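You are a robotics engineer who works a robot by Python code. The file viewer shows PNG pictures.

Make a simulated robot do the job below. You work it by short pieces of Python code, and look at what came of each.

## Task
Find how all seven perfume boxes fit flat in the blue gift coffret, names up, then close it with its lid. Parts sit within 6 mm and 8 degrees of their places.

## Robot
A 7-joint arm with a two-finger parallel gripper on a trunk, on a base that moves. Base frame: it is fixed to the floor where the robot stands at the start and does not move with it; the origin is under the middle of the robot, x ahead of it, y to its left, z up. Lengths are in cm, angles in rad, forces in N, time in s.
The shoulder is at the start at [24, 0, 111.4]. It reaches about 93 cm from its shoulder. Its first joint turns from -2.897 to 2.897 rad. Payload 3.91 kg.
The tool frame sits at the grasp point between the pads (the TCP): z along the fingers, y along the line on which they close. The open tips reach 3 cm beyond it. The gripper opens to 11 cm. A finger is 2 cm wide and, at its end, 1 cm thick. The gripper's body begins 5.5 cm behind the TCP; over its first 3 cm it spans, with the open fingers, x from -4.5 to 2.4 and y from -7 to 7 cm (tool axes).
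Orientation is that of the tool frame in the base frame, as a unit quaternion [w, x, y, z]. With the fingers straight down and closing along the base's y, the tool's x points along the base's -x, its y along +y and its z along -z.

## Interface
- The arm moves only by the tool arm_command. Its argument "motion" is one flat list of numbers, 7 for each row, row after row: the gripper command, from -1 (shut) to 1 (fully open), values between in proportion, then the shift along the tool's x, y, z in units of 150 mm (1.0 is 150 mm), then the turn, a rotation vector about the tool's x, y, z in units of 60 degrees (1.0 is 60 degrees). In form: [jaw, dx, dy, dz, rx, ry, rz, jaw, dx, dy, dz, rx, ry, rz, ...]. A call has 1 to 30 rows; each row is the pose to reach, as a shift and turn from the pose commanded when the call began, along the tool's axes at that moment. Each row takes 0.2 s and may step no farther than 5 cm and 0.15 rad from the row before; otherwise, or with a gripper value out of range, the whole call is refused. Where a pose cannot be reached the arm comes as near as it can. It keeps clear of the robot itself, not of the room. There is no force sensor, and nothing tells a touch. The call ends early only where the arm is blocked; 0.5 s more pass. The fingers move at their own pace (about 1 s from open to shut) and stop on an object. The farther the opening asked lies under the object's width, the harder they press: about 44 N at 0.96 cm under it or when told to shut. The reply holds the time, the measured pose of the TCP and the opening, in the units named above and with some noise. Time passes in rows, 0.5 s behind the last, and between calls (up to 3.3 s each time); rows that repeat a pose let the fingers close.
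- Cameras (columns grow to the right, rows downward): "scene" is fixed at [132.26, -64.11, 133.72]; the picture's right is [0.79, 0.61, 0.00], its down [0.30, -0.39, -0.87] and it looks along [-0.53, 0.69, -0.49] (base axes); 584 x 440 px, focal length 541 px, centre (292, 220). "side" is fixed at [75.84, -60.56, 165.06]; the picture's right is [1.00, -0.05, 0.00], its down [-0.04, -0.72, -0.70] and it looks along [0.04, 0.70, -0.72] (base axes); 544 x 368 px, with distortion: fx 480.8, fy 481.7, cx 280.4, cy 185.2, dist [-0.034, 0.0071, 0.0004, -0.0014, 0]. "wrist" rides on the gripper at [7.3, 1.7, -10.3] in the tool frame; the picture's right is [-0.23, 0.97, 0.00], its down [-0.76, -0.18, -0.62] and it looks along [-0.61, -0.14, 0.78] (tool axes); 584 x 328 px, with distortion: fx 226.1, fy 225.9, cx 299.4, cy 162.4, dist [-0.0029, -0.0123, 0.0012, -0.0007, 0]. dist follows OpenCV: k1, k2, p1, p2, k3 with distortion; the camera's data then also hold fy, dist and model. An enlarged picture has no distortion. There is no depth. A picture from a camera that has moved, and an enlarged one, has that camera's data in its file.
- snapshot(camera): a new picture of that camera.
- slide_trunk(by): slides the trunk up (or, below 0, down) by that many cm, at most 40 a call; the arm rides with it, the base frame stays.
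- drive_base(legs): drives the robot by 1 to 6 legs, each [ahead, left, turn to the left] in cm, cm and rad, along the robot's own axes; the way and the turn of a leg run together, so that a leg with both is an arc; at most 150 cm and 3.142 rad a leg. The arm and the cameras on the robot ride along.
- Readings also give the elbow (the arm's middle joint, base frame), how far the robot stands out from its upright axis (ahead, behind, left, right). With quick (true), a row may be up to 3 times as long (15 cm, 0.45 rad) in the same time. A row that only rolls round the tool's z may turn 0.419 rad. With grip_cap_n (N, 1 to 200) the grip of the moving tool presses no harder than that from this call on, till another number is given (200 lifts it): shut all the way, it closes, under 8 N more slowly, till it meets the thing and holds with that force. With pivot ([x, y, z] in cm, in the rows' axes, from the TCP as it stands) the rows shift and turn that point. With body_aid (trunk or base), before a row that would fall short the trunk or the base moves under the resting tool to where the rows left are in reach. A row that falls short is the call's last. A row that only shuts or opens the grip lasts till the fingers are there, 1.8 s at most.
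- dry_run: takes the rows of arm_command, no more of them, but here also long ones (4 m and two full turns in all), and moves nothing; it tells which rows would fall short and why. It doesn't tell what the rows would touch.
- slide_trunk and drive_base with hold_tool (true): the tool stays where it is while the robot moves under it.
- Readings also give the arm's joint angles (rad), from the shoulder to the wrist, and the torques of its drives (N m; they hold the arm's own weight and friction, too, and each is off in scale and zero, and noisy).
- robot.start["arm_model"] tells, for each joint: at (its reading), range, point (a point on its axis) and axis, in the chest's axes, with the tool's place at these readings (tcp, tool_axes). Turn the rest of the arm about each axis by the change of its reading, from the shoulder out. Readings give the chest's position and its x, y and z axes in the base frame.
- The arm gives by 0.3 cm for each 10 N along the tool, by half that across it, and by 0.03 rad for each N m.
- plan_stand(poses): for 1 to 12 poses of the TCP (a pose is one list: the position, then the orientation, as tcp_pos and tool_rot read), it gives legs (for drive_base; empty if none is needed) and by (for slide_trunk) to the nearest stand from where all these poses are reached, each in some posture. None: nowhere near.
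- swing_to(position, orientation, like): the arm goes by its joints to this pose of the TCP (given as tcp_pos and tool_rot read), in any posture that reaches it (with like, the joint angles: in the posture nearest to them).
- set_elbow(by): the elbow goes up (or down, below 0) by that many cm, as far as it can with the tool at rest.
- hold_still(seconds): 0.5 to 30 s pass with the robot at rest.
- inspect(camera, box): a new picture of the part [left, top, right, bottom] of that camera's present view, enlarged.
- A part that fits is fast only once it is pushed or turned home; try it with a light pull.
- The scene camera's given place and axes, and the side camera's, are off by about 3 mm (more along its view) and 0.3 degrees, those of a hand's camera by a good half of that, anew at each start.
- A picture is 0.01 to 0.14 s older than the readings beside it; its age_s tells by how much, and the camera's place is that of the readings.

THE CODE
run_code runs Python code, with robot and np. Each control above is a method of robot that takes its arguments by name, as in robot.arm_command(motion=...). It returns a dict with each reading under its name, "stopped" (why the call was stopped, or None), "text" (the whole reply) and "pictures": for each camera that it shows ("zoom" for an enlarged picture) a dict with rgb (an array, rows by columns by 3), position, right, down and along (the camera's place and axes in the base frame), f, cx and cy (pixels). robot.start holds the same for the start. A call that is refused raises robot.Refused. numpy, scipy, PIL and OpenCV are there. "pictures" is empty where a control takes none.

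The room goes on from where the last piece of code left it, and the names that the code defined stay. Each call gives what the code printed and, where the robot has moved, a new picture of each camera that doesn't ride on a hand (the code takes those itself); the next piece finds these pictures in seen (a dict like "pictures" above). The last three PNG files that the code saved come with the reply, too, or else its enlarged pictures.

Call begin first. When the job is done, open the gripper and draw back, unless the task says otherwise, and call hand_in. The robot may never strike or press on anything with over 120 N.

Request:
begin()

```text
The code runs in /workdir/runs/start0.
time_s: 0.0
tcp_pos: [48.95, -17.66, 112.5]
tool_rot: [0.0, 0.001, 1.0, 0.0]
width: 10.99
joint angles: [1.761, 1.742, -0.969, 2.25, -1.035, 1.904, -2.505]
joint torques: [-0.29, 11.32, 6.88, -3.44, 0.08, -0.01, -0.11]
elbow: [20.33, -35.26, 119.54]
trunk travel left (down, up): [-62.9, 5.4]
robot x, y, heading: [-0.08, -0.15, -0.002]
stands out: [54.0, 34.0, 34.0, 42.5]
chest position: [14.0, 0.03, 111.41]
chest axes: [[1.0, 0.0, 0.0], [0.0, 1.0, 0.0], [0.0, 0.0, 1.0]]
at 0 s; pictures: scene, side
```

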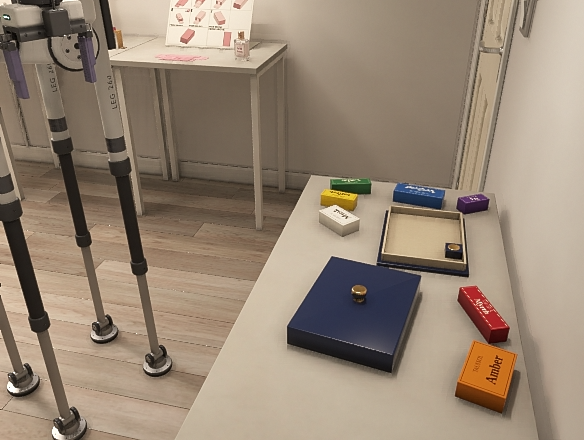

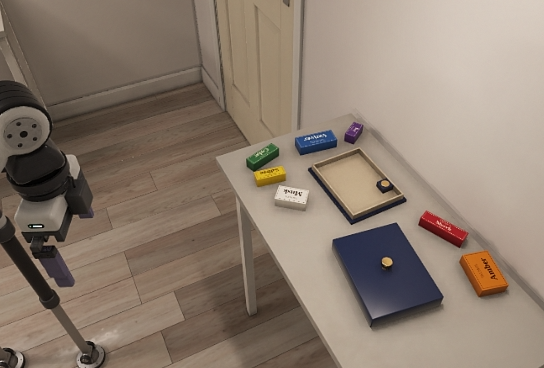

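```python
import json
from PIL import Image
print({k:v for k,v in robot.start.items() if k not in ('pictures',)})
for k,v in robot.start['pictures'].items():
    print(k,{a:b for a,b in v.items() if a!='rgb'})
r=robot.inspect(camera='side',box=[230,105,430,240])
print(r['text'])
Image.fromarray(r['pictures']['zoom']['rgb']).save('a.png')
print({a:b for a,b in r['pictures']['zoom'].items() if a!='rgb'}, r['pictures']['zoom']['rgb'].shape)
r=robot.inspect(camera='scene',box=[310,160,510,290])
Image.fromarray(r['pictures']['zoom']['rgb']).save('b.png')
r=robot.snapshot(camera='wrist')
Image.fromarray(r['pictures']['wrist']['rgb']).save('c.png')
print({a:b for a,b in r['pictures']['wrist'].items() if a!='rgb'})
```

```text
{'stopped': None, 'text': 'time_s: 0.0\ntcp_pos: [48.95, -17.66, 112.5]\ntool_rot: [0.0, 0.001, 1.0, 0.0]\nwidth: 10.99\njoint angles: [1.761, 1.742, -0.969, 2.25, -1.035, 1.904, -2.505]\njoint torques: [-0.29, 11.32, 6.88, -3.44, 0.08, -0.01, -0.11]\nelbow: [20.33, -35.26, 119.54]\ntrunk travel left (down, up): [-62.9, 5.4]\nrobot x, y, heading: [-0.08, -0.15, -0.002]\nstands out: [54.0, 34.0, 34.0, 42.5]\nchest position: [14.0, 0.03, 111.41]\nchest axes: [[1.0, 0.0, 0.0], [0.0, 1.0, 0.0], [0.0, 0.0, 1.0]]', 'time_s': 0.0, 'tcp_pos': [48.95, -17.66, 112.5], 'tool_rot': [0.0, 0.001, 1.0, 0.0], 'width': 10.99, 'joint angles': [1.761, 1.742, -0.969, 2.25, -1.035, 1.904, -2.505], 'joint torques': [-0.29, 11.32, 6.88, -3.44, 0.08, -0.01, -0.11], 'elbow': [20.33, -35.26, 119.54], 'trunk travel left (down, up)': [-62.9, 5.4], 'robot x, y, heading': [-0.08, -0.15, -0.002], 'stands out': [54.0, 34.0, 34.0, 42.5], 'chest position': [14.0, 0.03, 111.41], 'chest axes': [[1.0, 0.0, 0.0], [0.0, 1.0, 0.0], [0.0, 0.0, 1.0]], 'arm_model': {'at': [1.76016, 1.74149, -0.96831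, 2.24921, -1.03428, 1.90485, -2.50525], 'range': [[-2.86234, 2.86234], [-1.15192, 2.16421], [-2.56563, 2.56563], [0.03491, 2.56563], [-2.86234, 2.86234], [-2.00713, 2.00713], [-3.00197, 3.00197]], 'point': [[10.0, 0.0, 10.0], [10.0, 0.0, 0.0], [8.0, -10.45, 1.83], [6.24, -35.06, 8.09], [16.32, -31.39, 13.57], [34.94, -17.68, 21.6], [34.94, -17.68, 14.6]], 'axis': [[0.0, 0.0, -1.0], [-0.9821, 0.1883, 0.0], [-0.1855, -0.9678, 0.1699], [-0.5302, 0.2441, 0.8119], [0.7605, 0.5603, 0.3282], [-0.5932, 0.8051, 0.0001], [0.0001, 0.0003, -1.0]], 'slides': [False, False, False, False, False, False, False], 'tcp': [34.94, -17.67, 1.1], 'tool_axes': [[-1.0, 0.0013, -0.0001], [0.0013, 1.0, 0.0003], [0.0001, 0.0003, -1.0]]}}
scene {'position': array([132.26, -64.11, 133.72]), 'right': array([0.7913, 0.6114, 0.    ]), 'down': array([ 0.2983, -0.3862, -0.8729]), 'along': array([-0.5336,  0.6907, -0.488 ]), 'f': 540.7, 'cx': 292.0, 'cy': 220.0, 'age_s': 0.055}
wrist {'position': array([ 41.76, -15.94, 122.74]), 'right': array([2.286e-01, 9.735e-01, 2.000e-04]), 'down': array([ 0.76  , -0.1786,  0.625 ]), 'along': array([ 0.6084, -0.1427, -0.7807]), 'f': 226.1, 'cx': 299.4, 'cy': 162.4, 'fy': 225.9, 'dist': array([-0.0029, -0.0123,  0.0012, -0.0007,  0.    ]), 'model': 'radial', 'age_s': 0.044}
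side {'position': array([ 75.84, -60.56, 165.06]), 'right': array([ 0.9986, -0.0522,  0.    ]), 'down': array([-0.0374, -0.7162, -0.6969]), 'along': array([ 0.0363,  0.696 , -0.7172]), 'f': 480.8, 'cx': 280.4, 'cy': 185.2, 'fy': 481.7, 'dist': array([-0.034 ,  0.0071,  0.0004, -0.0014,  0.    ]), 'model': 'radial', 'age_s': 0.083}
2.71 times; it has an f, cx and cy of its own
{'position': array([ 75.84, -60.56, 165.06]), 'right': array([ 0.9986, -0.0522,  0.    ]), 'down': array([-0.0374, -0.7162, -0.6969]), 'along': array([ 0.0363,  0.696 , -0.7172]), 'f': 1301.9, 'cx': 136.5, 'cy': 220.1, 'age_s': 0.083} (371, 544, 3)
{'position': array([ 41.76, -15.94, 122.74]), 'right': array([2.286e-01, 9.735e-01, 2.000e-04]), 'down': array([ 0.76  , -0.1786,  0.625 ]), 'along': array([ 0.6084, -0.1427, -0.7807]), 'f': 226.1, 'cx': 299.4, 'cy': 162.4, 'fy': 225.9, 'dist': array([-0.0029, -0.0123,  0.0012, -0.0007,  0.    ]), 'model': 'radial', 'age_s': 0.044}
at 0 s; pictures: a.png, b.png, c.png
```

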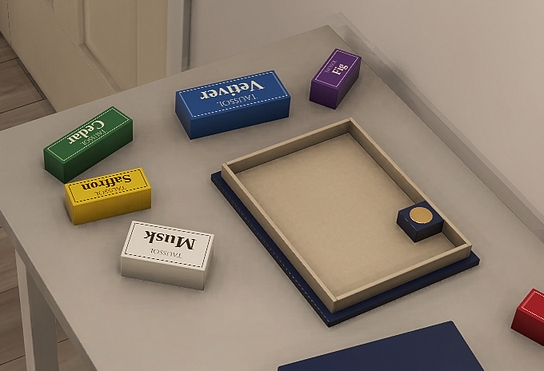

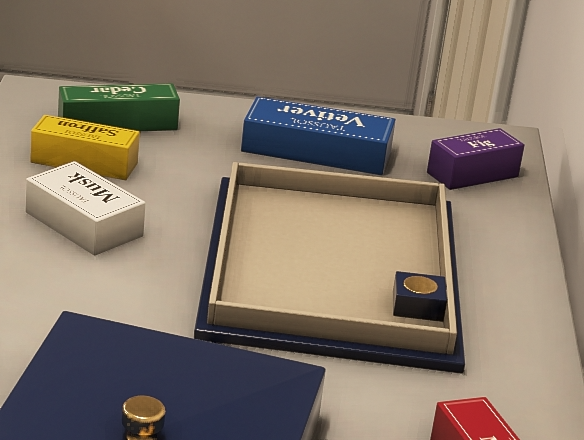

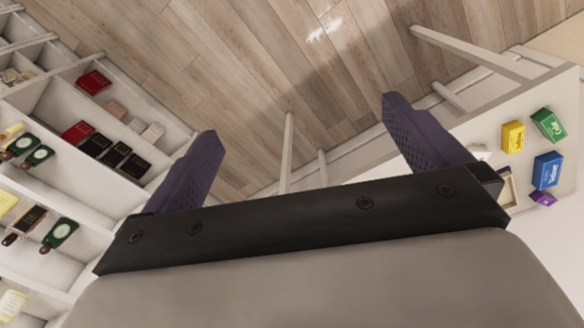

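```python
import cv2, pickle
from scipy.spatial.transform import Rotation as Rot
np.set_printoptions(precision=3,suppress=True,linewidth=160)
def axes(p):
    R=np.array([p['right'],p['down'],p['along']],float)
    U,S,Vt=np.linalg.svd(R); return U@Vt
def ray(p,u,v):
    fy=p.get('fy',p['f'])
    if 'dist' in p:
        K=np.array([[p['f'],0,p['cx']],[0,fy,p['cy']],[0,0,1]])
        x,y=cv2.undistortPoints(np.array([[[u,v]]],float),K,np.array(p['dist'],float))[0,0]
    else: x,y=(u-p['cx'])/p['f'],(v-p['cy'])/fy
    d=axes(p).T@np.array([x,y,1.]); return np.array(p['position'],float),d/np.linalg.norm(d)
def proj(p,P):
    P=np.atleast_2d(np.array(P,float)); c=(P-np.array(p['position']))@axes(p).T
    fy=p.get('fy',p['f'])
    K=np.array([[p['f'],0,p['cx']],[0,fy,p['cy']],[0,0,1]],float)
    return cv2.projectPoints(c,np.zeros(3),np.zeros(3),K,np.array(p.get('dist',np.zeros(5)),float))[0][:,0]
def onz(p,u,v,z):
    o,d=ray(p,u,v); return o+d*(z-o[2])/d[2]
def tri(obs):
    A=np.zeros((3,3));b=np.zeros(3);rs=[]
    for p,u,v in obs:
        o,d=ray(p,u,v);M=np.eye(3)-np.outer(d,d);A+=M;b+=M@o;rs.append((o,M))
    X=np.linalg.solve(A,b); return X,[np.linalg.norm(M@(X-o)) for o,M in rs]
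def zoom(cam,box,name=None):
    p=robot.inspect(camera=cam,box=[int(b) for b in box])['pictures']['zoom']
    if name: Image.fromarray(p['rgb']).save(name)
    return p
def save(p,name,s=1):
    im=p['rgb'] if isinstance(p,dict) else p
    if s!=1: im=cv2.resize(im,None,fx=s,fy=s,interpolation=cv2.INTER_CUBIC)
    Image.fromarray(im).save(name)
Z={}
Z['side_cof']=zoom('side',[290,140,425,231]); save(Z['side_cof'],'a.png',2)
Z['scene_cof']=zoom('scene',[362,190,486,283]); save(Z['scene_cof'],'b.png',2)
print(Z['side_cof']['rgb'].shape,Z['scene_cof']['rgb'].shape)
```

```text
(371, 544, 3) (440, 584, 3)
at 0 s; pictures: a.png, b.png
```

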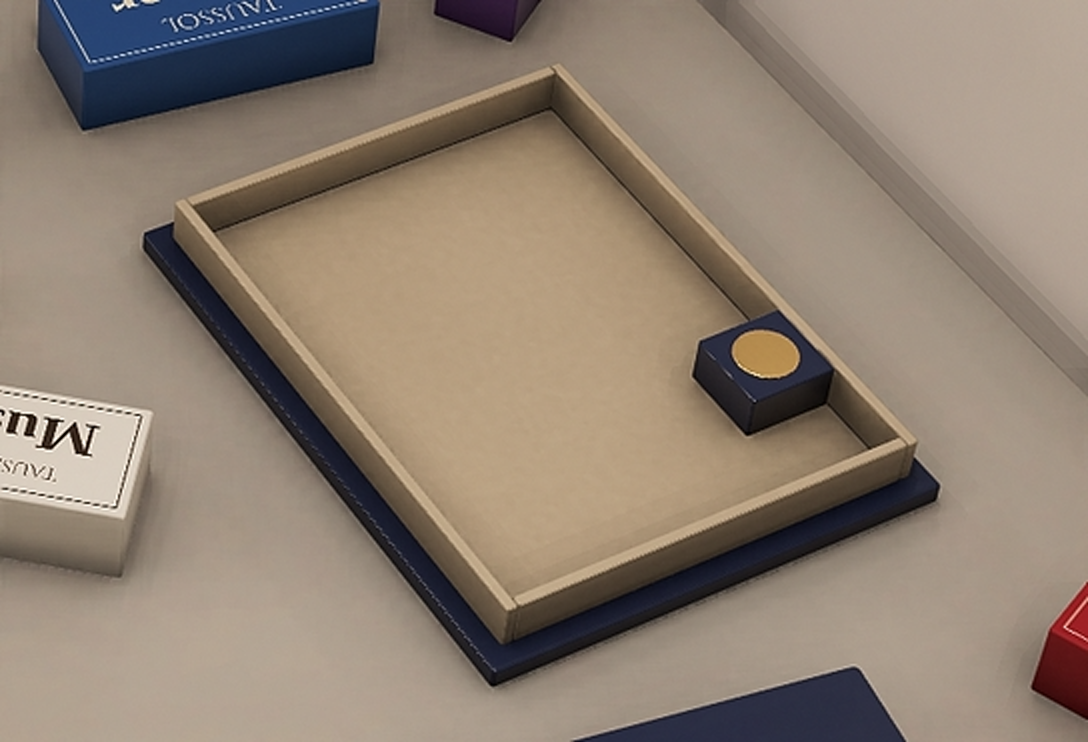

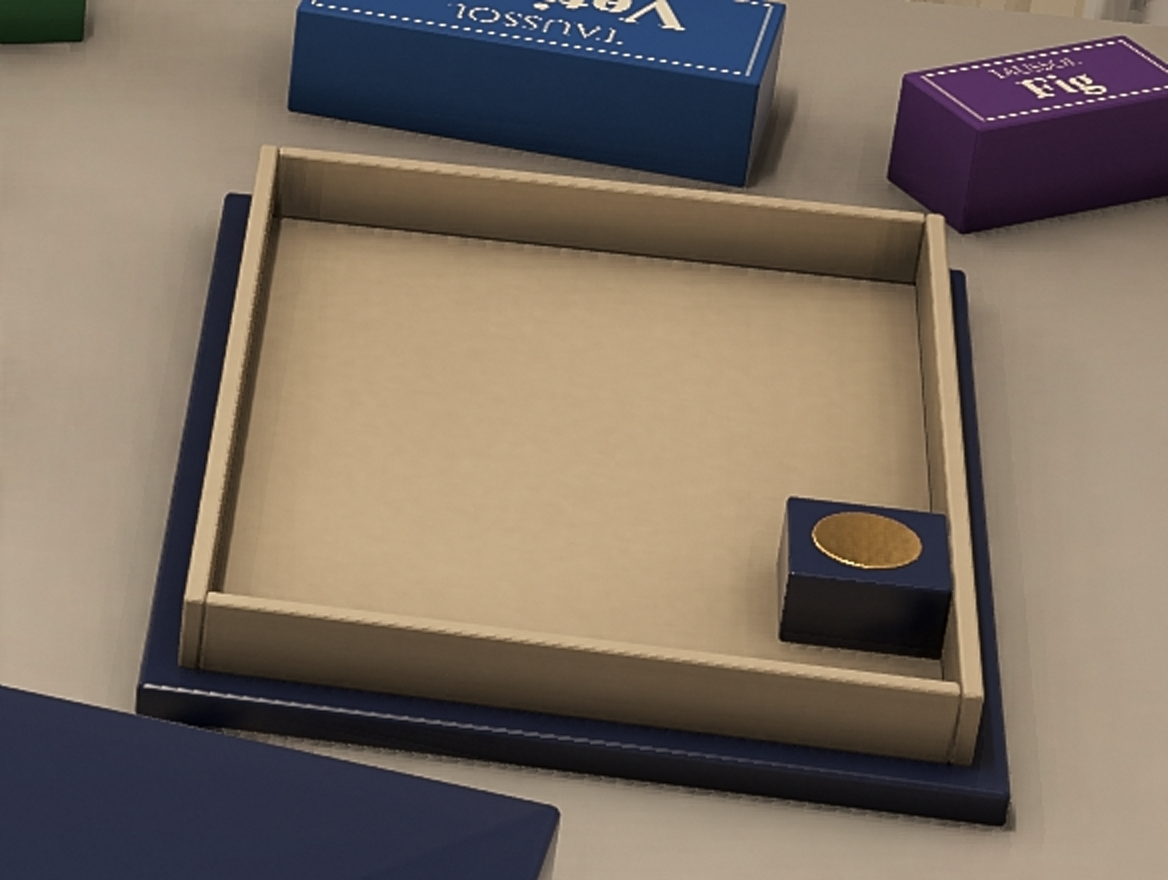

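```python
s,c=Z['side_cof'],Z['scene_cof']
pairs={'in_FL':((190,205),(279,153)),'in_FR':((554,72),(925,218)),'in_NR':((900,441),(960,686)),'in_NL':((514,598),(209,594)),
'fl_FR':((552,108),(916,284)),'base_NL_top':((494,672),(139,685)),'base_NL_bot':((494,686),(137,713)),'base_NR_top':((939,486),(1009,795)),'base_NR_bot':((938,498),(1006,825)),'base_FL':((144,234),(227,194)),
'blk_FL':((697,343),(789,497)),'blk_NL':((752,402),(785,574)),'blk_NR':((833,370),(951,590)),'blk_FR':((778,311),(947,514)),'blk_NLb':((749,434),(779,640))}
T={}
for k,(a,b) in pairs.items():
    X,e=tri([(s,a[0]/2,a[1]/2),(c,b[0]/2,b[1]/2)]);T[k]=X;print(k,X,np.round(e,2))
for a,b in [('in_FL','in_FR'),('in_NL','in_NR'),('in_FL','in_NL'),('in_FR','in_NR'),('blk_FL','blk_FR'),('blk_FL','blk_NL')]:
    d=T[b]-T[a];print(a,b,np.linalg.norm(d),np.degrees(np.arctan2(d[1],d[0])))
Z['side_A']=zoom('side',[240,135,330,215]); save(Z['side_A'],'a.png',2)
Z['side_B']=zoom('side',[285,110,375,170]); save(Z['side_B'],'b.png',2)
Z['side_C']=zoom('side',[400,200,530,300]); save(Z['side_C'],'c.png',2)
```

```text
in_FL [88.595 26.017 82.389] [0.24 0.24]
in_FR [100.924  31.561  82.473] [0.21 0.21]
in_NR [108.42   15.04   82.343] [0.17 0.17]
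in_NL [96.115  9.502 82.363] [0.24 0.24]
fl_FR [101.015  31.479  80.958] [0.24 0.24]
base_NL_top [95.516  8.164 80.773] [0.22 0.22]
base_NL_bot [95.564  8.107 80.202] [0.23 0.23]
base_NR_top [109.777  14.62   80.759] [0.18 0.18]
base_NR_bot [109.847  14.63   80.158] [0.22 0.22]
base_FL [87.257 26.435 80.78 ] [0.26 0.26]
blk_FL [103.243  19.343  82.336] [0.18 0.18]
blk_NL [104.352  16.724  82.374] [0.24 0.24]
blk_NR [107.055  17.946  82.408] [0.18 0.18]
blk_FR [105.932  20.504  82.4  ] [0.18 0.18]
blk_NLb [104.467  16.703  80.972] [0.26 0.26]
in_FL in_FR 13.51856753912598 24.211706976084663
in_NL in_NR 13.493656262940071 24.230496570052868
in_FL in_NL 18.146821059504987 -65.51743955822955
in_FR in_NR 18.142741043926403 -65.5952865655034
blk_FL blk_FR 2.9290651833185324 23.356197233264066
blk_FL blk_NL 2.84405674609335 -67.0530482205925
at 0 s; pictures: a.png, b.png, c.png
```

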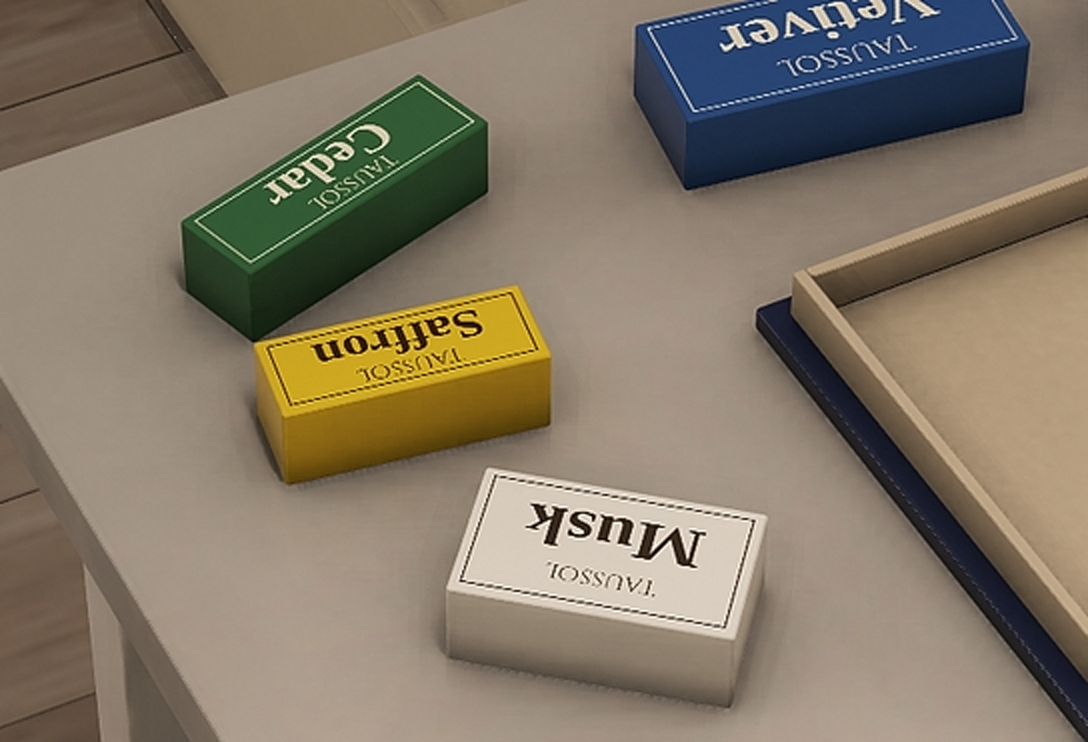

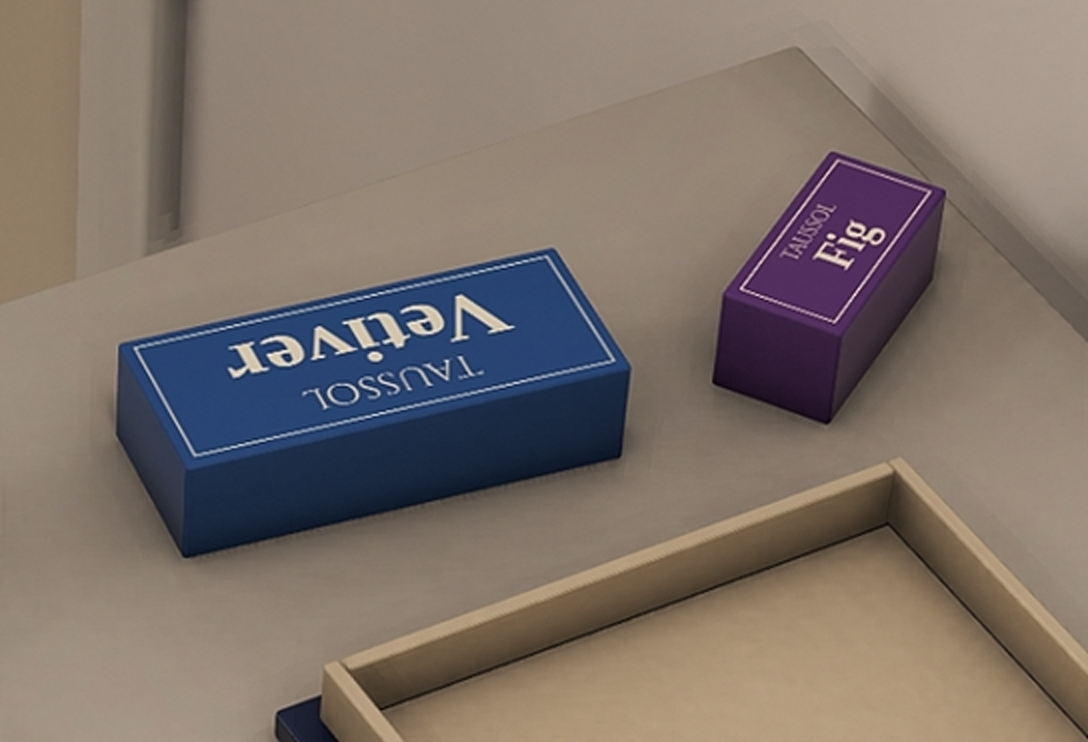

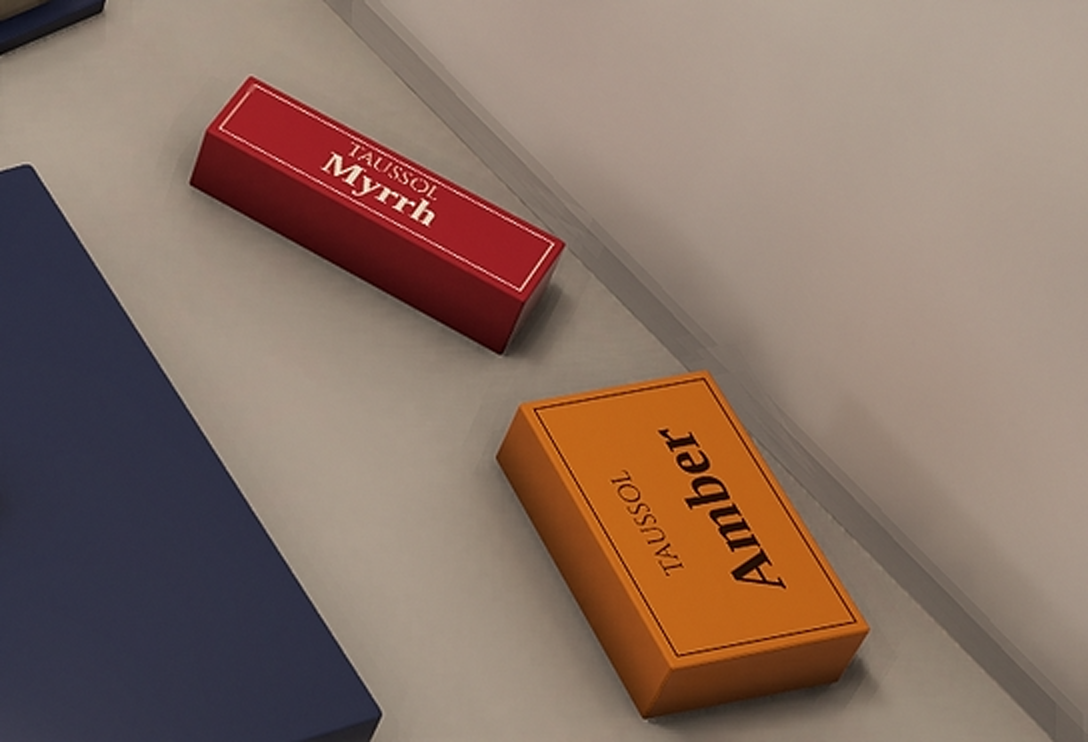

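```python
Z['scene_A']=zoom('scene',[305,168,402,241]); save(Z['scene_A'],'a.png',2)
Z['scene_B']=zoom('scene',[388,160,495,240]); save(Z['scene_B'],'b.png',2)
Z['scene_C']=zoom('scene',[400,280,580,416]); save(Z['scene_C'],'c.png',2)
```

```text
at 0 s; pictures: a.png, b.png, c.png
```

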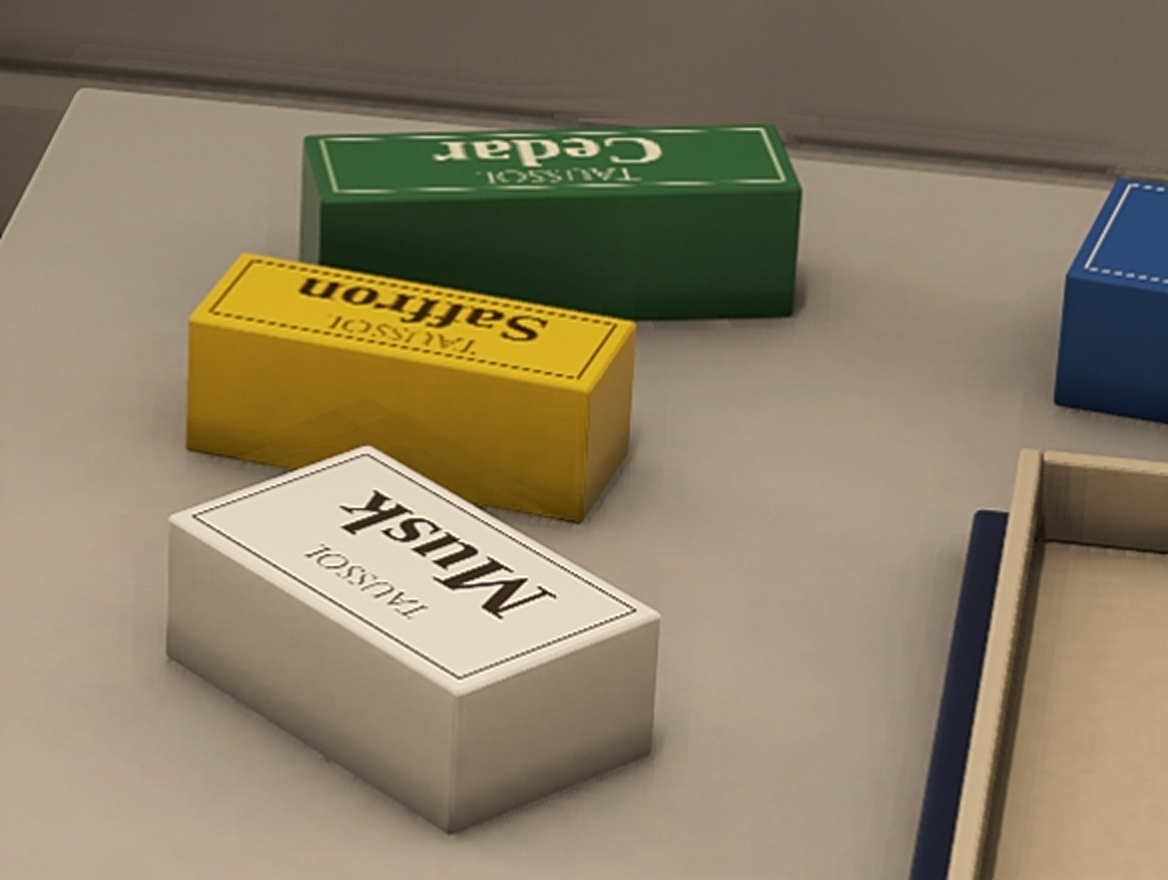

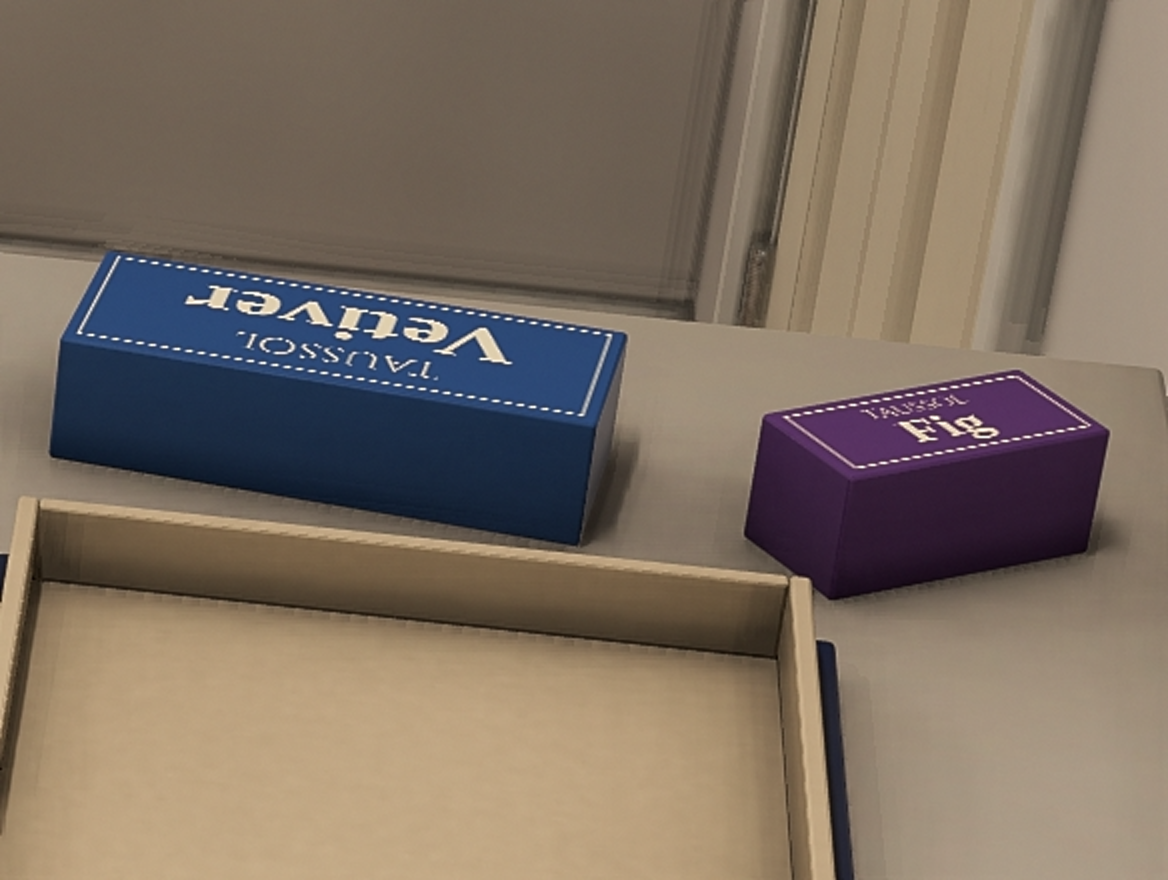

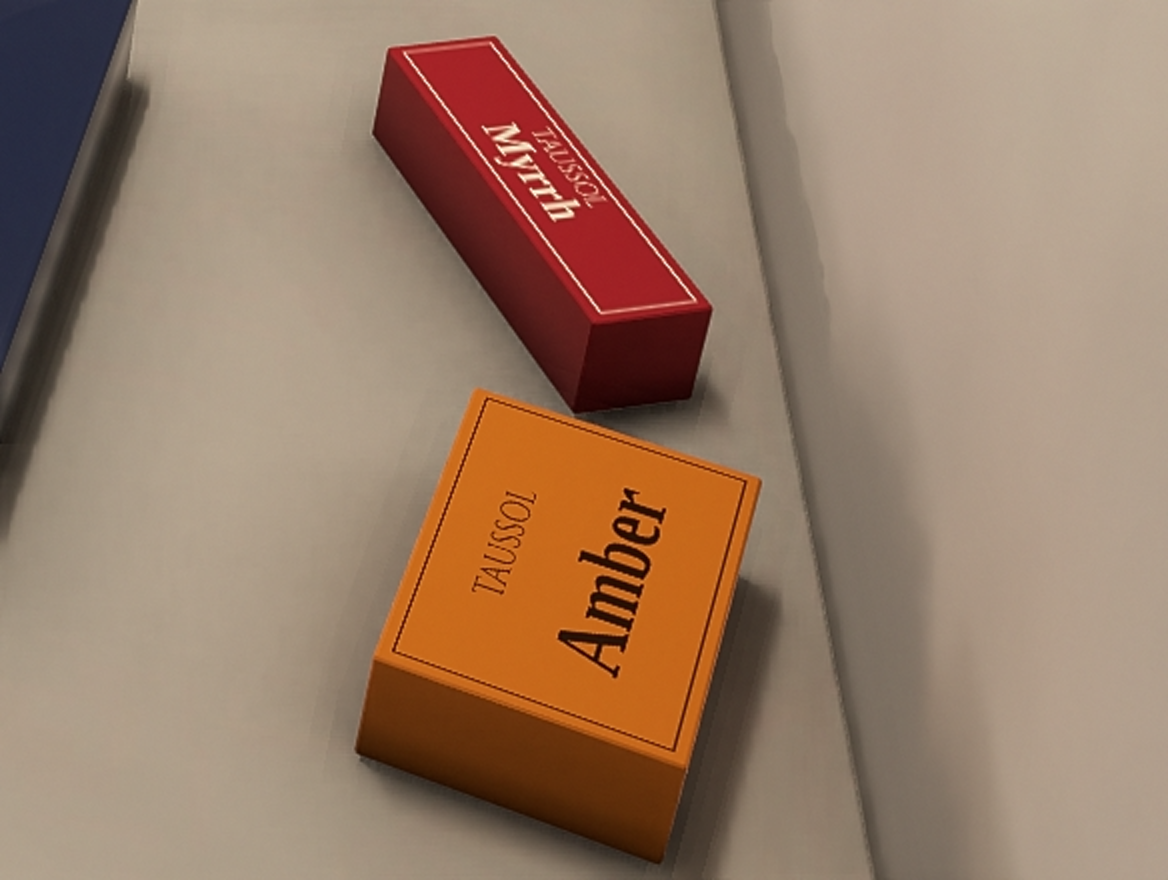

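```python
BX={
'Cedar':('A',[((181,224),(303,136)),((418,74),(776,124)),((489,121),(802,188)),((251,273),(323,202))],[((487,192),(794,316))]),
'Saffron':('A',[((253,342),(241,254)),((519,285),(636,322)),((551,357),(587,393)),((284,417),(189,318))],[((550,425),(583,521)),((287,484),(187,449))]),
'Musk':('A',[((486,467),(368,445)),((768,514),(660,614)),((735,640),(457,696)),((446,589),(168,518))],[((730,706),(451,834)),((447,657),(167,657))]),
'Vetiver':('B',[((118,344),(108,251)),((554,248),(628,333)),((630,366),(594,427)),((187,470),(61,340))],[((621,456),(580,545)),((185,558),(50,455))]),
'Fig':('B',[((722,293),(764,415)),((833,151),(1023,369)),((946,190),(1110,432)),((838,335),(850,481))],[((829,424),(832,600)),((713,383),(745,537))]),
'Myrrh':('C',[((206,131),(388,48)),((251,76),(496,36)),((566,243),(713,307)),((524,302),(592,323))],[((503,354),(576,413)),((190,183),(373,133))]),
'Amber':('C',[((521,404),(477,388)),((709,371),(762,478)),((870,629),(686,767)),((668,669),(374,657))],[((647,718),(356,752)),((838,680),(661,864))]),
}
B0={}
for n,(g,top,bot) in BX.items():
    s,c=Z['side_'+g],Z['scene_'+g]
    P=np.array([tri([(s,a[0]/2,a[1]/2),(c,b[0]/2,b[1]/2)])[0] for a,b in top])
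    Q=np.array([tri([(s,a[0]/2,a[1]/2),(c,b[0]/2,b[1]/2)])[0] for a,b in bot])
    e1=(P[1]-P[0]+P[2]-P[3])/2;e2=(P[3]-P[0]+P[2]-P[1])/2
    if np.linalg.norm(e1)<np.linalg.norm(e2): e1,e2=e2,e1
    ang=np.degrees(np.arctan2(e1[1],e1[0]))
    B0[n]=dict(c=P.mean(0),L=np.linalg.norm(e1),W=np.linalg.norm(e2),ang=ang)
    print(n,P.mean(0),'L %.2f W %.2f ang %.1f %.1f'%(np.linalg.norm(e1),np.linalg.norm(e2),ang,np.degrees(np.arctan2(e2[1],e2[0]))),P[:,2],Q[:,2])
Z['side_L']=zoom('side',[310,215,480,335]); save(Z['side_L'],'a.png',2)
Z['scene_L']=zoom('scene',[270,245,440,380]); save(Z['scene_L'],'b.png',2)
```

```text
Cedar [75.98  30.456 82.709] L 8.85 W 2.83 ang 41.2 -48.8 [82.718 82.676 82.749 82.695] [80.046]
Saffron [77.529 23.407 82.685] L 7.33 W 2.85 ang 14.6 -75.0 [82.667 82.733 82.652 82.689] [80.091 80.051]
Musk [82.445 15.908 82.656] L 7.36 W 4.34 ang -16.5 -106.1 [82.657 82.706 82.636 82.626] [80.044 79.938]
Vetiver [90.143 35.544 82.715] L 10.31 W 4.28 ang 15.9 -74.3 [82.725 82.753 82.701 82.68 ] [80.112 80.158]
Fig [100.826  38.946  82.723] L 5.77 W 2.78 ang 56.1 -33.4 [82.709 82.769 82.758 82.654] [80.15  80.091]
Myrrh [115.558   4.916  82.687] L 10.29 W 2.84 ang -42.5 47.2 [82.658 82.695 82.715 82.681] [80.112 80.09 ]
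Amber [120.693  -7.037  82.621] L 8.71 W 5.83 ang -81.3 8.3 [82.647 82.711 82.626 82.502] [80.12  80.018]
at 0 s; pictures: a.png, b.png
```

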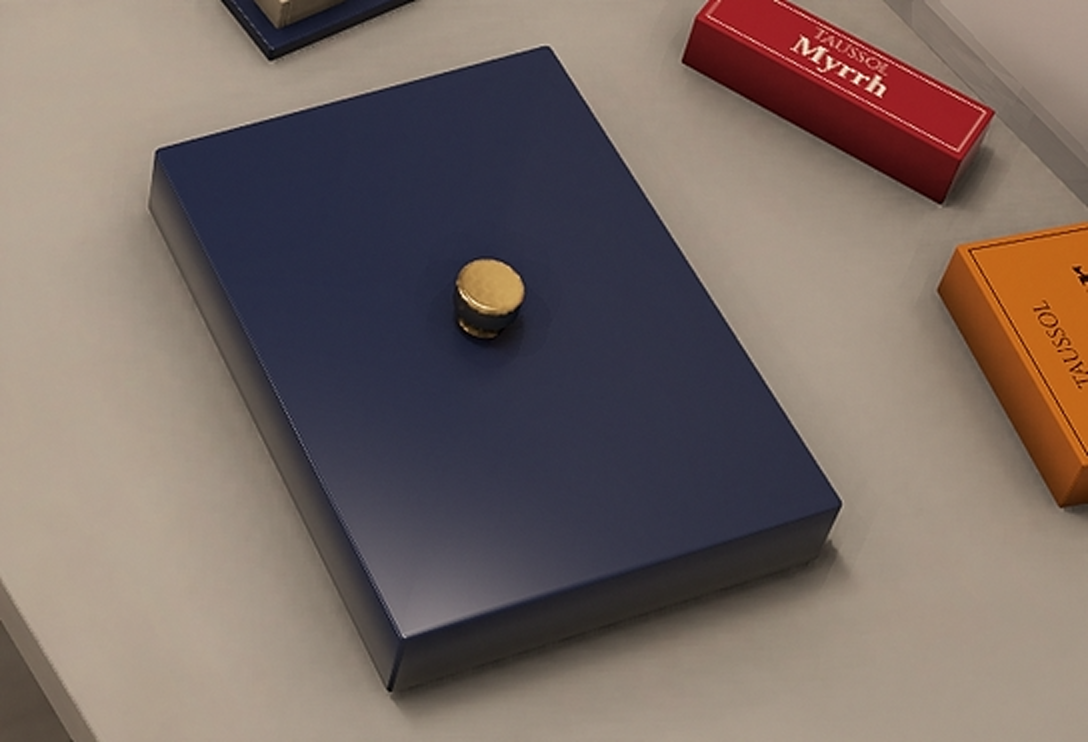

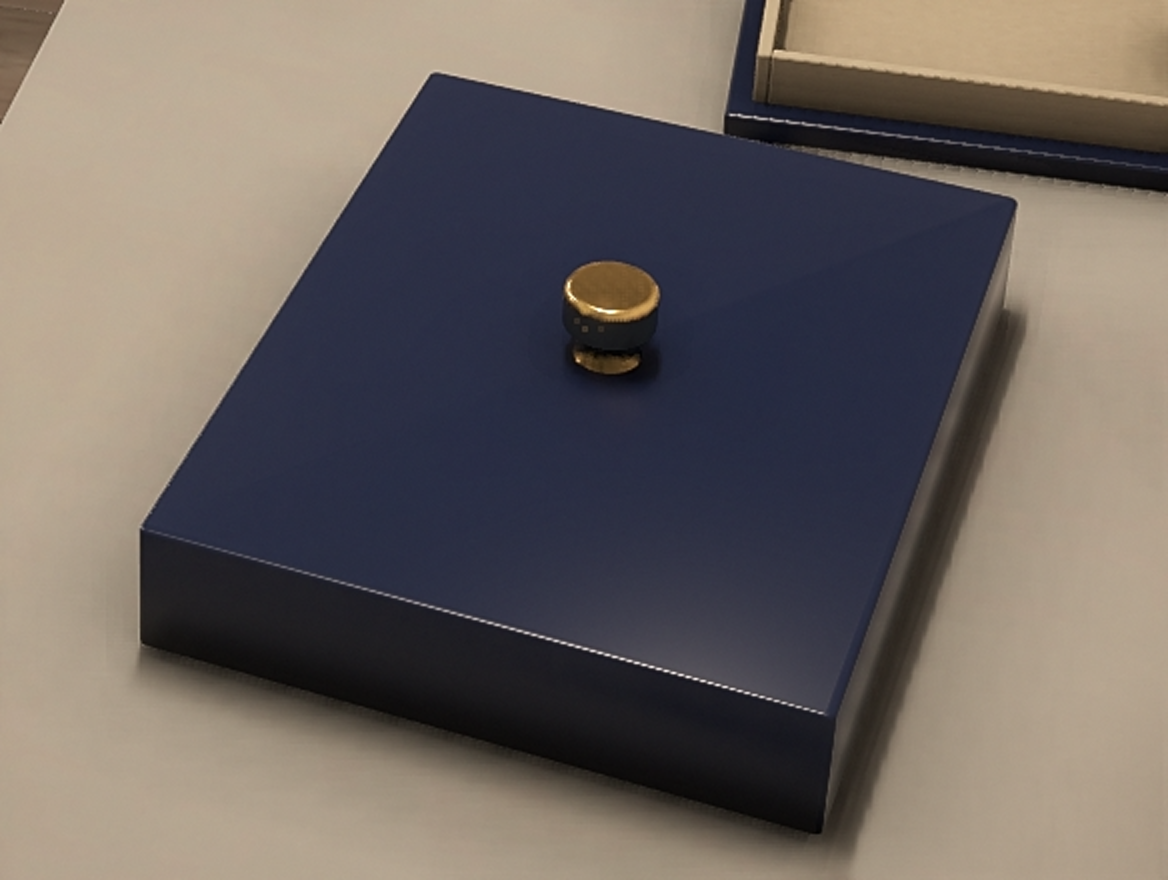

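```python
s,c=Z['side_L'],Z['scene_L']
LP={}
for k,(a,b) in {'FL':((156,150),(432,71)),'FR':((550,45),(1018,199)),'NR':((842,503),(834,717)),'NL':((403,640),(141,528)),'NLb':((391,692),(141,644)),'NRb':((822,556),(821,833)),'knob':((490,284),(611,286))}.items():
    X,e=tri([(s,a[0]/2,a[1]/2),(c,b[0]/2,b[1]/2)]);LP[k]=X;print(k,X,np.round(e,2))
for a,b in [('FL','FR'),('NL','NR'),('NL','FL'),('NR','FR')]:
    d=LP[b]-LP[a];print(a,b,np.linalg.norm(d),np.degrees(np.arctan2(d[1],d[0])))
print(np.mean([LP[k] for k in ['FL','FR','NL','NR']],0))
dims={'Cedar':(6,2),'Saffron':(5,2),'Musk':(5,3),'Vetiver':(7,3),'Fig':(4,2),'Myrrh':(7,2),'Amber':(6,4)}
G=np.zeros((9,12),int);G[7:9,2:4]=1
sols=[]
def solve(G,left,cur):
    if not left: sols.append(dict(cur));return
    idx=np.argwhere(G.T==0)[0];y,x=idx
    for n in left:
        for w,h in {dims[n],dims[n][::-1]}:
            if x+w<=9 and y+h<=12 and not G[x:x+w,y:y+h].any():
                G[x:x+w,y:y+h]=1;cur[n]=(int(x),int(y),w,h)
                solve(G,[m for m in left if m!=n],cur)
                G[x:x+w,y:y+h]=0;del cur[n]
solve(G,list(dims),{})
for so in sols:
    M=np.full((9,12),'##',object)
    for n,(x,y,w,h) in so.items(): M[x:x+w,y:y+h]=n[:2]
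    print(so)
    for y in range(11,-1,-1): print(' '.join(M[:,y]))
```

```text
FL [90.187  1.728 83.363] [0.24 0.24]
FR [104.943   5.754  83.353] [0.21 0.21]
NR [110.059 -13.188  83.259] [0.19 0.19]
NL [ 95.335 -17.212  83.286] [0.21 0.21]
NLb [ 95.391 -17.273  80.07 ] [0.24 0.24]
NRb [110.136 -13.297  80.191] [0.2 0.2]
knob [100.08   -5.713  85.209] [0.22 0.22]
FL FR 15.29484750643289 15.261094241500546
NL NR 15.263734410392468 15.284999726758825
NL FL 19.62723319922436 105.20519774069463
NR FR 19.620996947070186 105.1142565104933
[100.131  -5.729  83.315]
{'Cedar': (0, 0, 2, 6), 'Myrrh': (2, 0, 7, 2), 'Fig': (2, 2, 2, 4), 'Vetiver': (4, 2, 3, 7), 'Saffron': (7, 4, 2, 5), 'Amber': (0, 6, 4, 6), 'Musk': (4, 9, 5, 3)}
Am Am Am Am Mu Mu Mu Mu Mu
Am Am Am Am Mu Mu Mu Mu Mu
Am Am Am Am Mu Mu Mu Mu Mu
Am Am Am Am Ve Ve Ve Sa Sa
Am Am Am Am Ve Ve Ve Sa Sa
Am Am Am Am Ve Ve Ve Sa Sa
Ce Ce Fi Fi Ve Ve Ve Sa Sa
Ce Ce Fi Fi Ve Ve Ve Sa Sa
Ce Ce Fi Fi Ve Ve Ve ## ##
Ce Ce Fi Fi Ve Ve Ve ## ##
Ce Ce My My My My My My My
Ce Ce My My My My My My My
at 0 s; pictures: none, as the robot has not moved
```

```python
SOL=sols[0]
sd=robot.start['pictures']['side'];sc=robot.start['pictures']['scene']
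th=np.radians(24.3);ex=np.array([np.cos(th),np.sin(th),0]);ey=np.array([-np.sin(th),np.cos(th),0])
O=T['in_NL'].copy()
def loc(P): return np.array([(P-O)@ex,(P-O)@ey,P[2]])
print('table FL',onz(sd,215,158,80.1),loc(onz(sd,215,158,80.1)))
print('front',onz(sd,340,367,80.1),loc(onz(sd,340,367,80.1)))
P=onz(Z['side_B'],797/2,46/2,80.1);print('FR',P,loc(P))
for u,v in [(715,0),(873,878)]:
    P=onz(Z['scene_C'],u/2,v/2,80.1);print('back edge',P,loc(P))
for u,v in [(322,0),(1050,740)]:
    P=onz(Z['side_C'],u/2,v/2,80.1);print('back edge',P,loc(P))
for n in B0: print(n,loc(B0[n]['c']),B0[n]['ang']-24.3)
print('lid',loc(LP['knob']))
print('robot',loc(np.array([0,0,0.])))
p=zoom('scene',[0,0,292,220],'a.png')
p=zoom('side',[0,60,272,368],'b.png')
p=zoom('scene',[400,0,584,200],'c.png')
```

```text
table FL [63.63  32.638 80.1  ] [-20.086  34.454  80.1  ]
front [ 88.548 -24.4    80.1  ] [-20.848 -27.785  80.1  ]
FR [102.045  49.814  80.1  ] [21.993 34.3   80.1  ]
back edge [115.65   17.912  80.1  ] [21.265 -0.375 80.1  ]
back edge [127.553  -9.058  80.1  ] [ 21.015 -29.853  80.1  ]
back edge [117.209  14.987  80.1  ] [21.482 -3.682 80.1  ]
back edge [129.392 -12.918  80.1  ] [ 21.103 -34.128  80.1  ]
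Cedar [-9.729 27.383 82.709] 16.90676735781614
Saffron [-11.217  20.321  82.685] -9.694289792861698
Musk [-9.823 11.464 82.656] -40.800532860759034
Vetiver [ 5.274 26.192 82.715] -8.423915055707074
Fig [16.411 24.897 82.723] 31.79319312588788
Myrrh [ 15.833 -12.181  82.687] -66.8313657892007
Amber [ 15.595 -25.188  82.621] -105.59547920455128
lid [ -2.648 -15.499  85.209]
robot [-91.51   30.892   0.   ]
at 0 s; pictures: a.png, b.png, c.png
```

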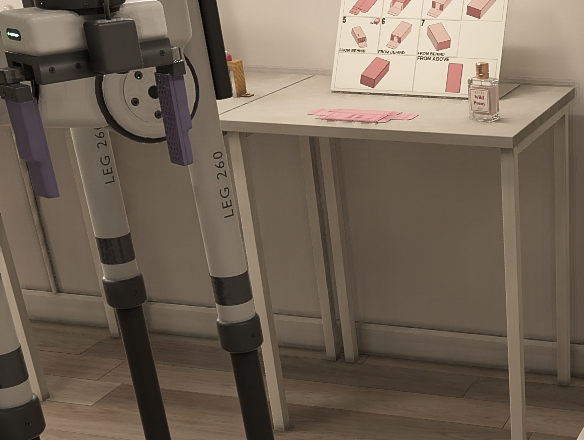

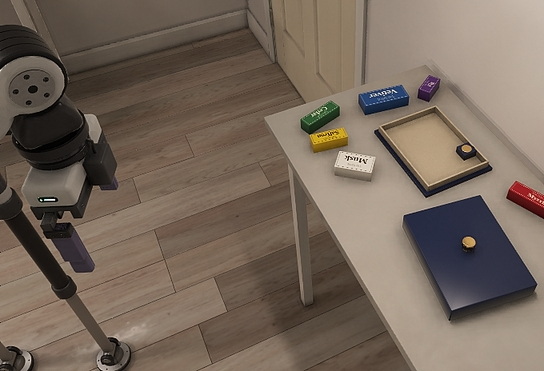

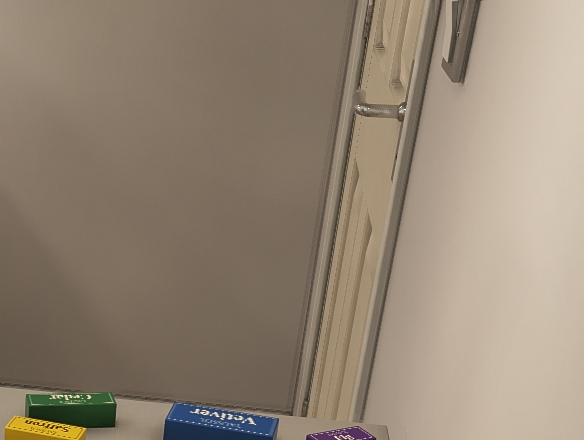

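```python
Z['side_W']=zoom('side',[170,0,390,150]);save(Z['side_W'],'a.png',2)
Z['scene_W']=zoom('scene',[380,0,584,220]);save(Z['scene_W'],'b.png',2)
```

```text
at 0 s; pictures: a.png, b.png
```

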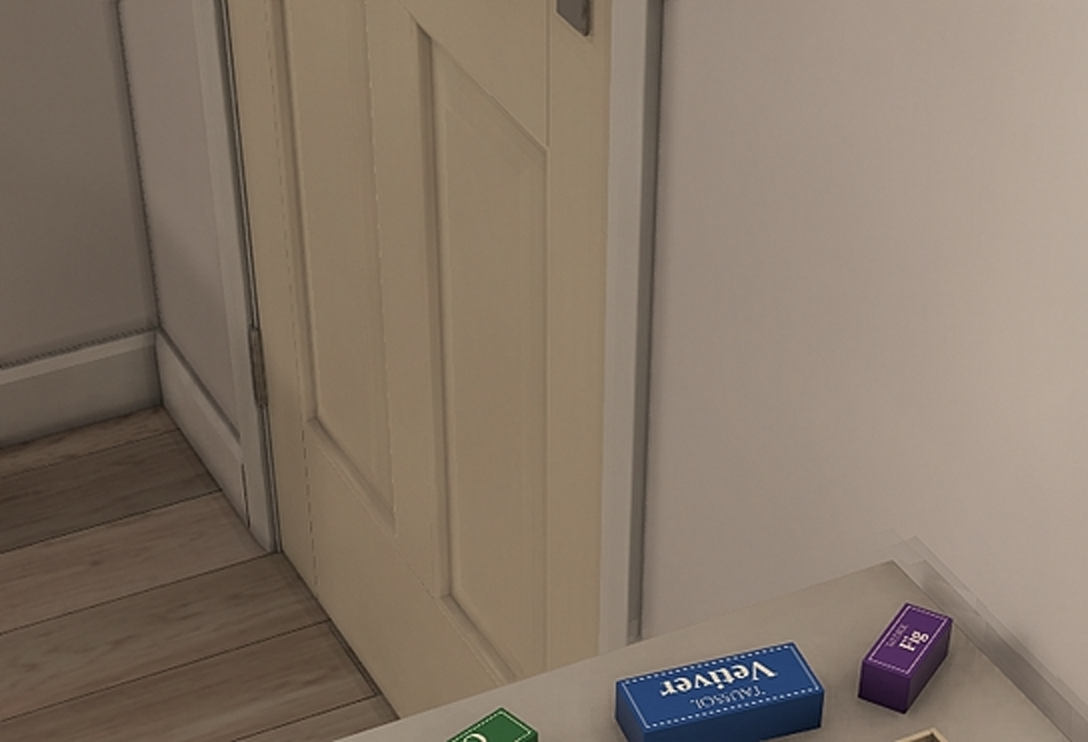

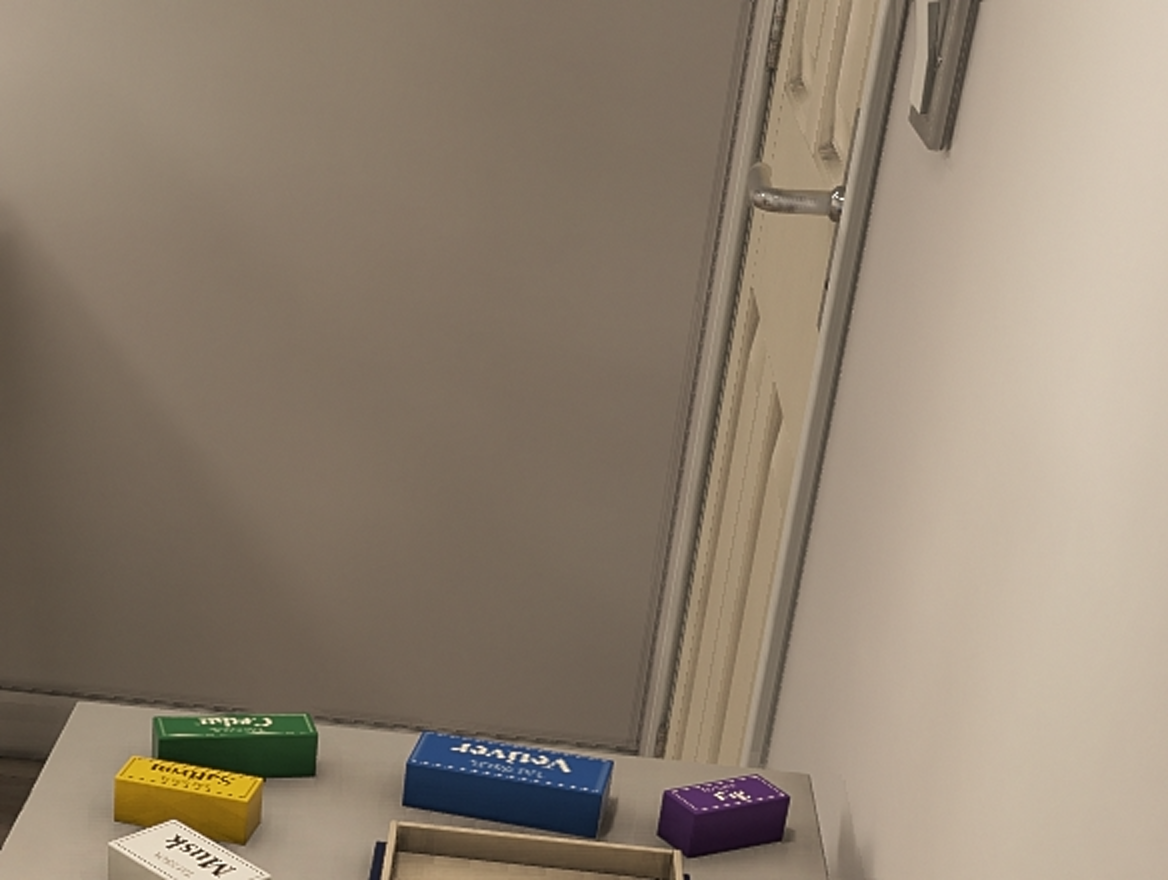

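```python
s,c=Z['side_W'],Z['scene_W']
for u,v in [(163,405),(245,520),(280,552),(398,718)]:
    print(loc(onz(s,u/2,v/2,0)))
# door frame edge (vertical line) from both cameras
def vplane(p,a,b):
    o,d1=ray(p,*a);_,d2=ray(p,*b);n=np.cross(d1,d2);return o,n/np.linalg.norm(n)
o1,n1=vplane(s,(664/2,2/2),(641/2,630/2));o2,n2=vplane(c,(908/2,2/2),(768/2,760/2))
for z in (70,100):
    X=np.linalg.solve(np.array([n1,n2,[0,0,1]]),[n1@o1,n2@o2,z]);print(X,loc(X))
def Rtool(psi):
    # psi: world angle of the tool's -x direction (the way the hand camera looks), fingers down
    c_,s_=np.cos(psi),np.sin(psi)
    return np.array([[-c_,-s_,0],[-s_,c_,0],[0,0,-1.]])
def quat(R):
    q=Rot.from_matrix(R).as_quat();return [float(q[3]),float(q[0]),float(q[1]),float(q[2])]
def Rq(q): return Rot.from_quat([q[1],q[2],q[3],q[0]]).as_matrix()
print(quat(Rtool(0)))
poses=[]
for n in B0:
    poses.append([float(B0[n]['c'][0]),float(B0[n]['c'][1]),84.]+quat(Rtool(np.radians(B0[n]['ang']))))
poses.append([98.5,20.5,100]+quat(Rtool(th)))
print(robot.plan_stand(poses=poses))
```

```text
[ 24.561 186.557   0.   ]
[ 24.579 159.964   0.   ]
[ 25.825 152.45    0.   ]
[ 25.721 120.021   0.   ]
[90.51  79.884 70.   ] [23.855 66.453 70.   ]
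[ 90.445  79.408 100.   ] [ 23.6    66.046 100.   ]
[0.0, -0.0, 1.0, 0.0]
{'stopped': None, 'text': 'legs: [[45.0, -7.5, 0.0]]\nby: 0.0', 'legs': [[45.0, -7.5, 0.0]], 'by': 0.0, 'pictures': {}}
at 0 s; pictures: scene, side
```

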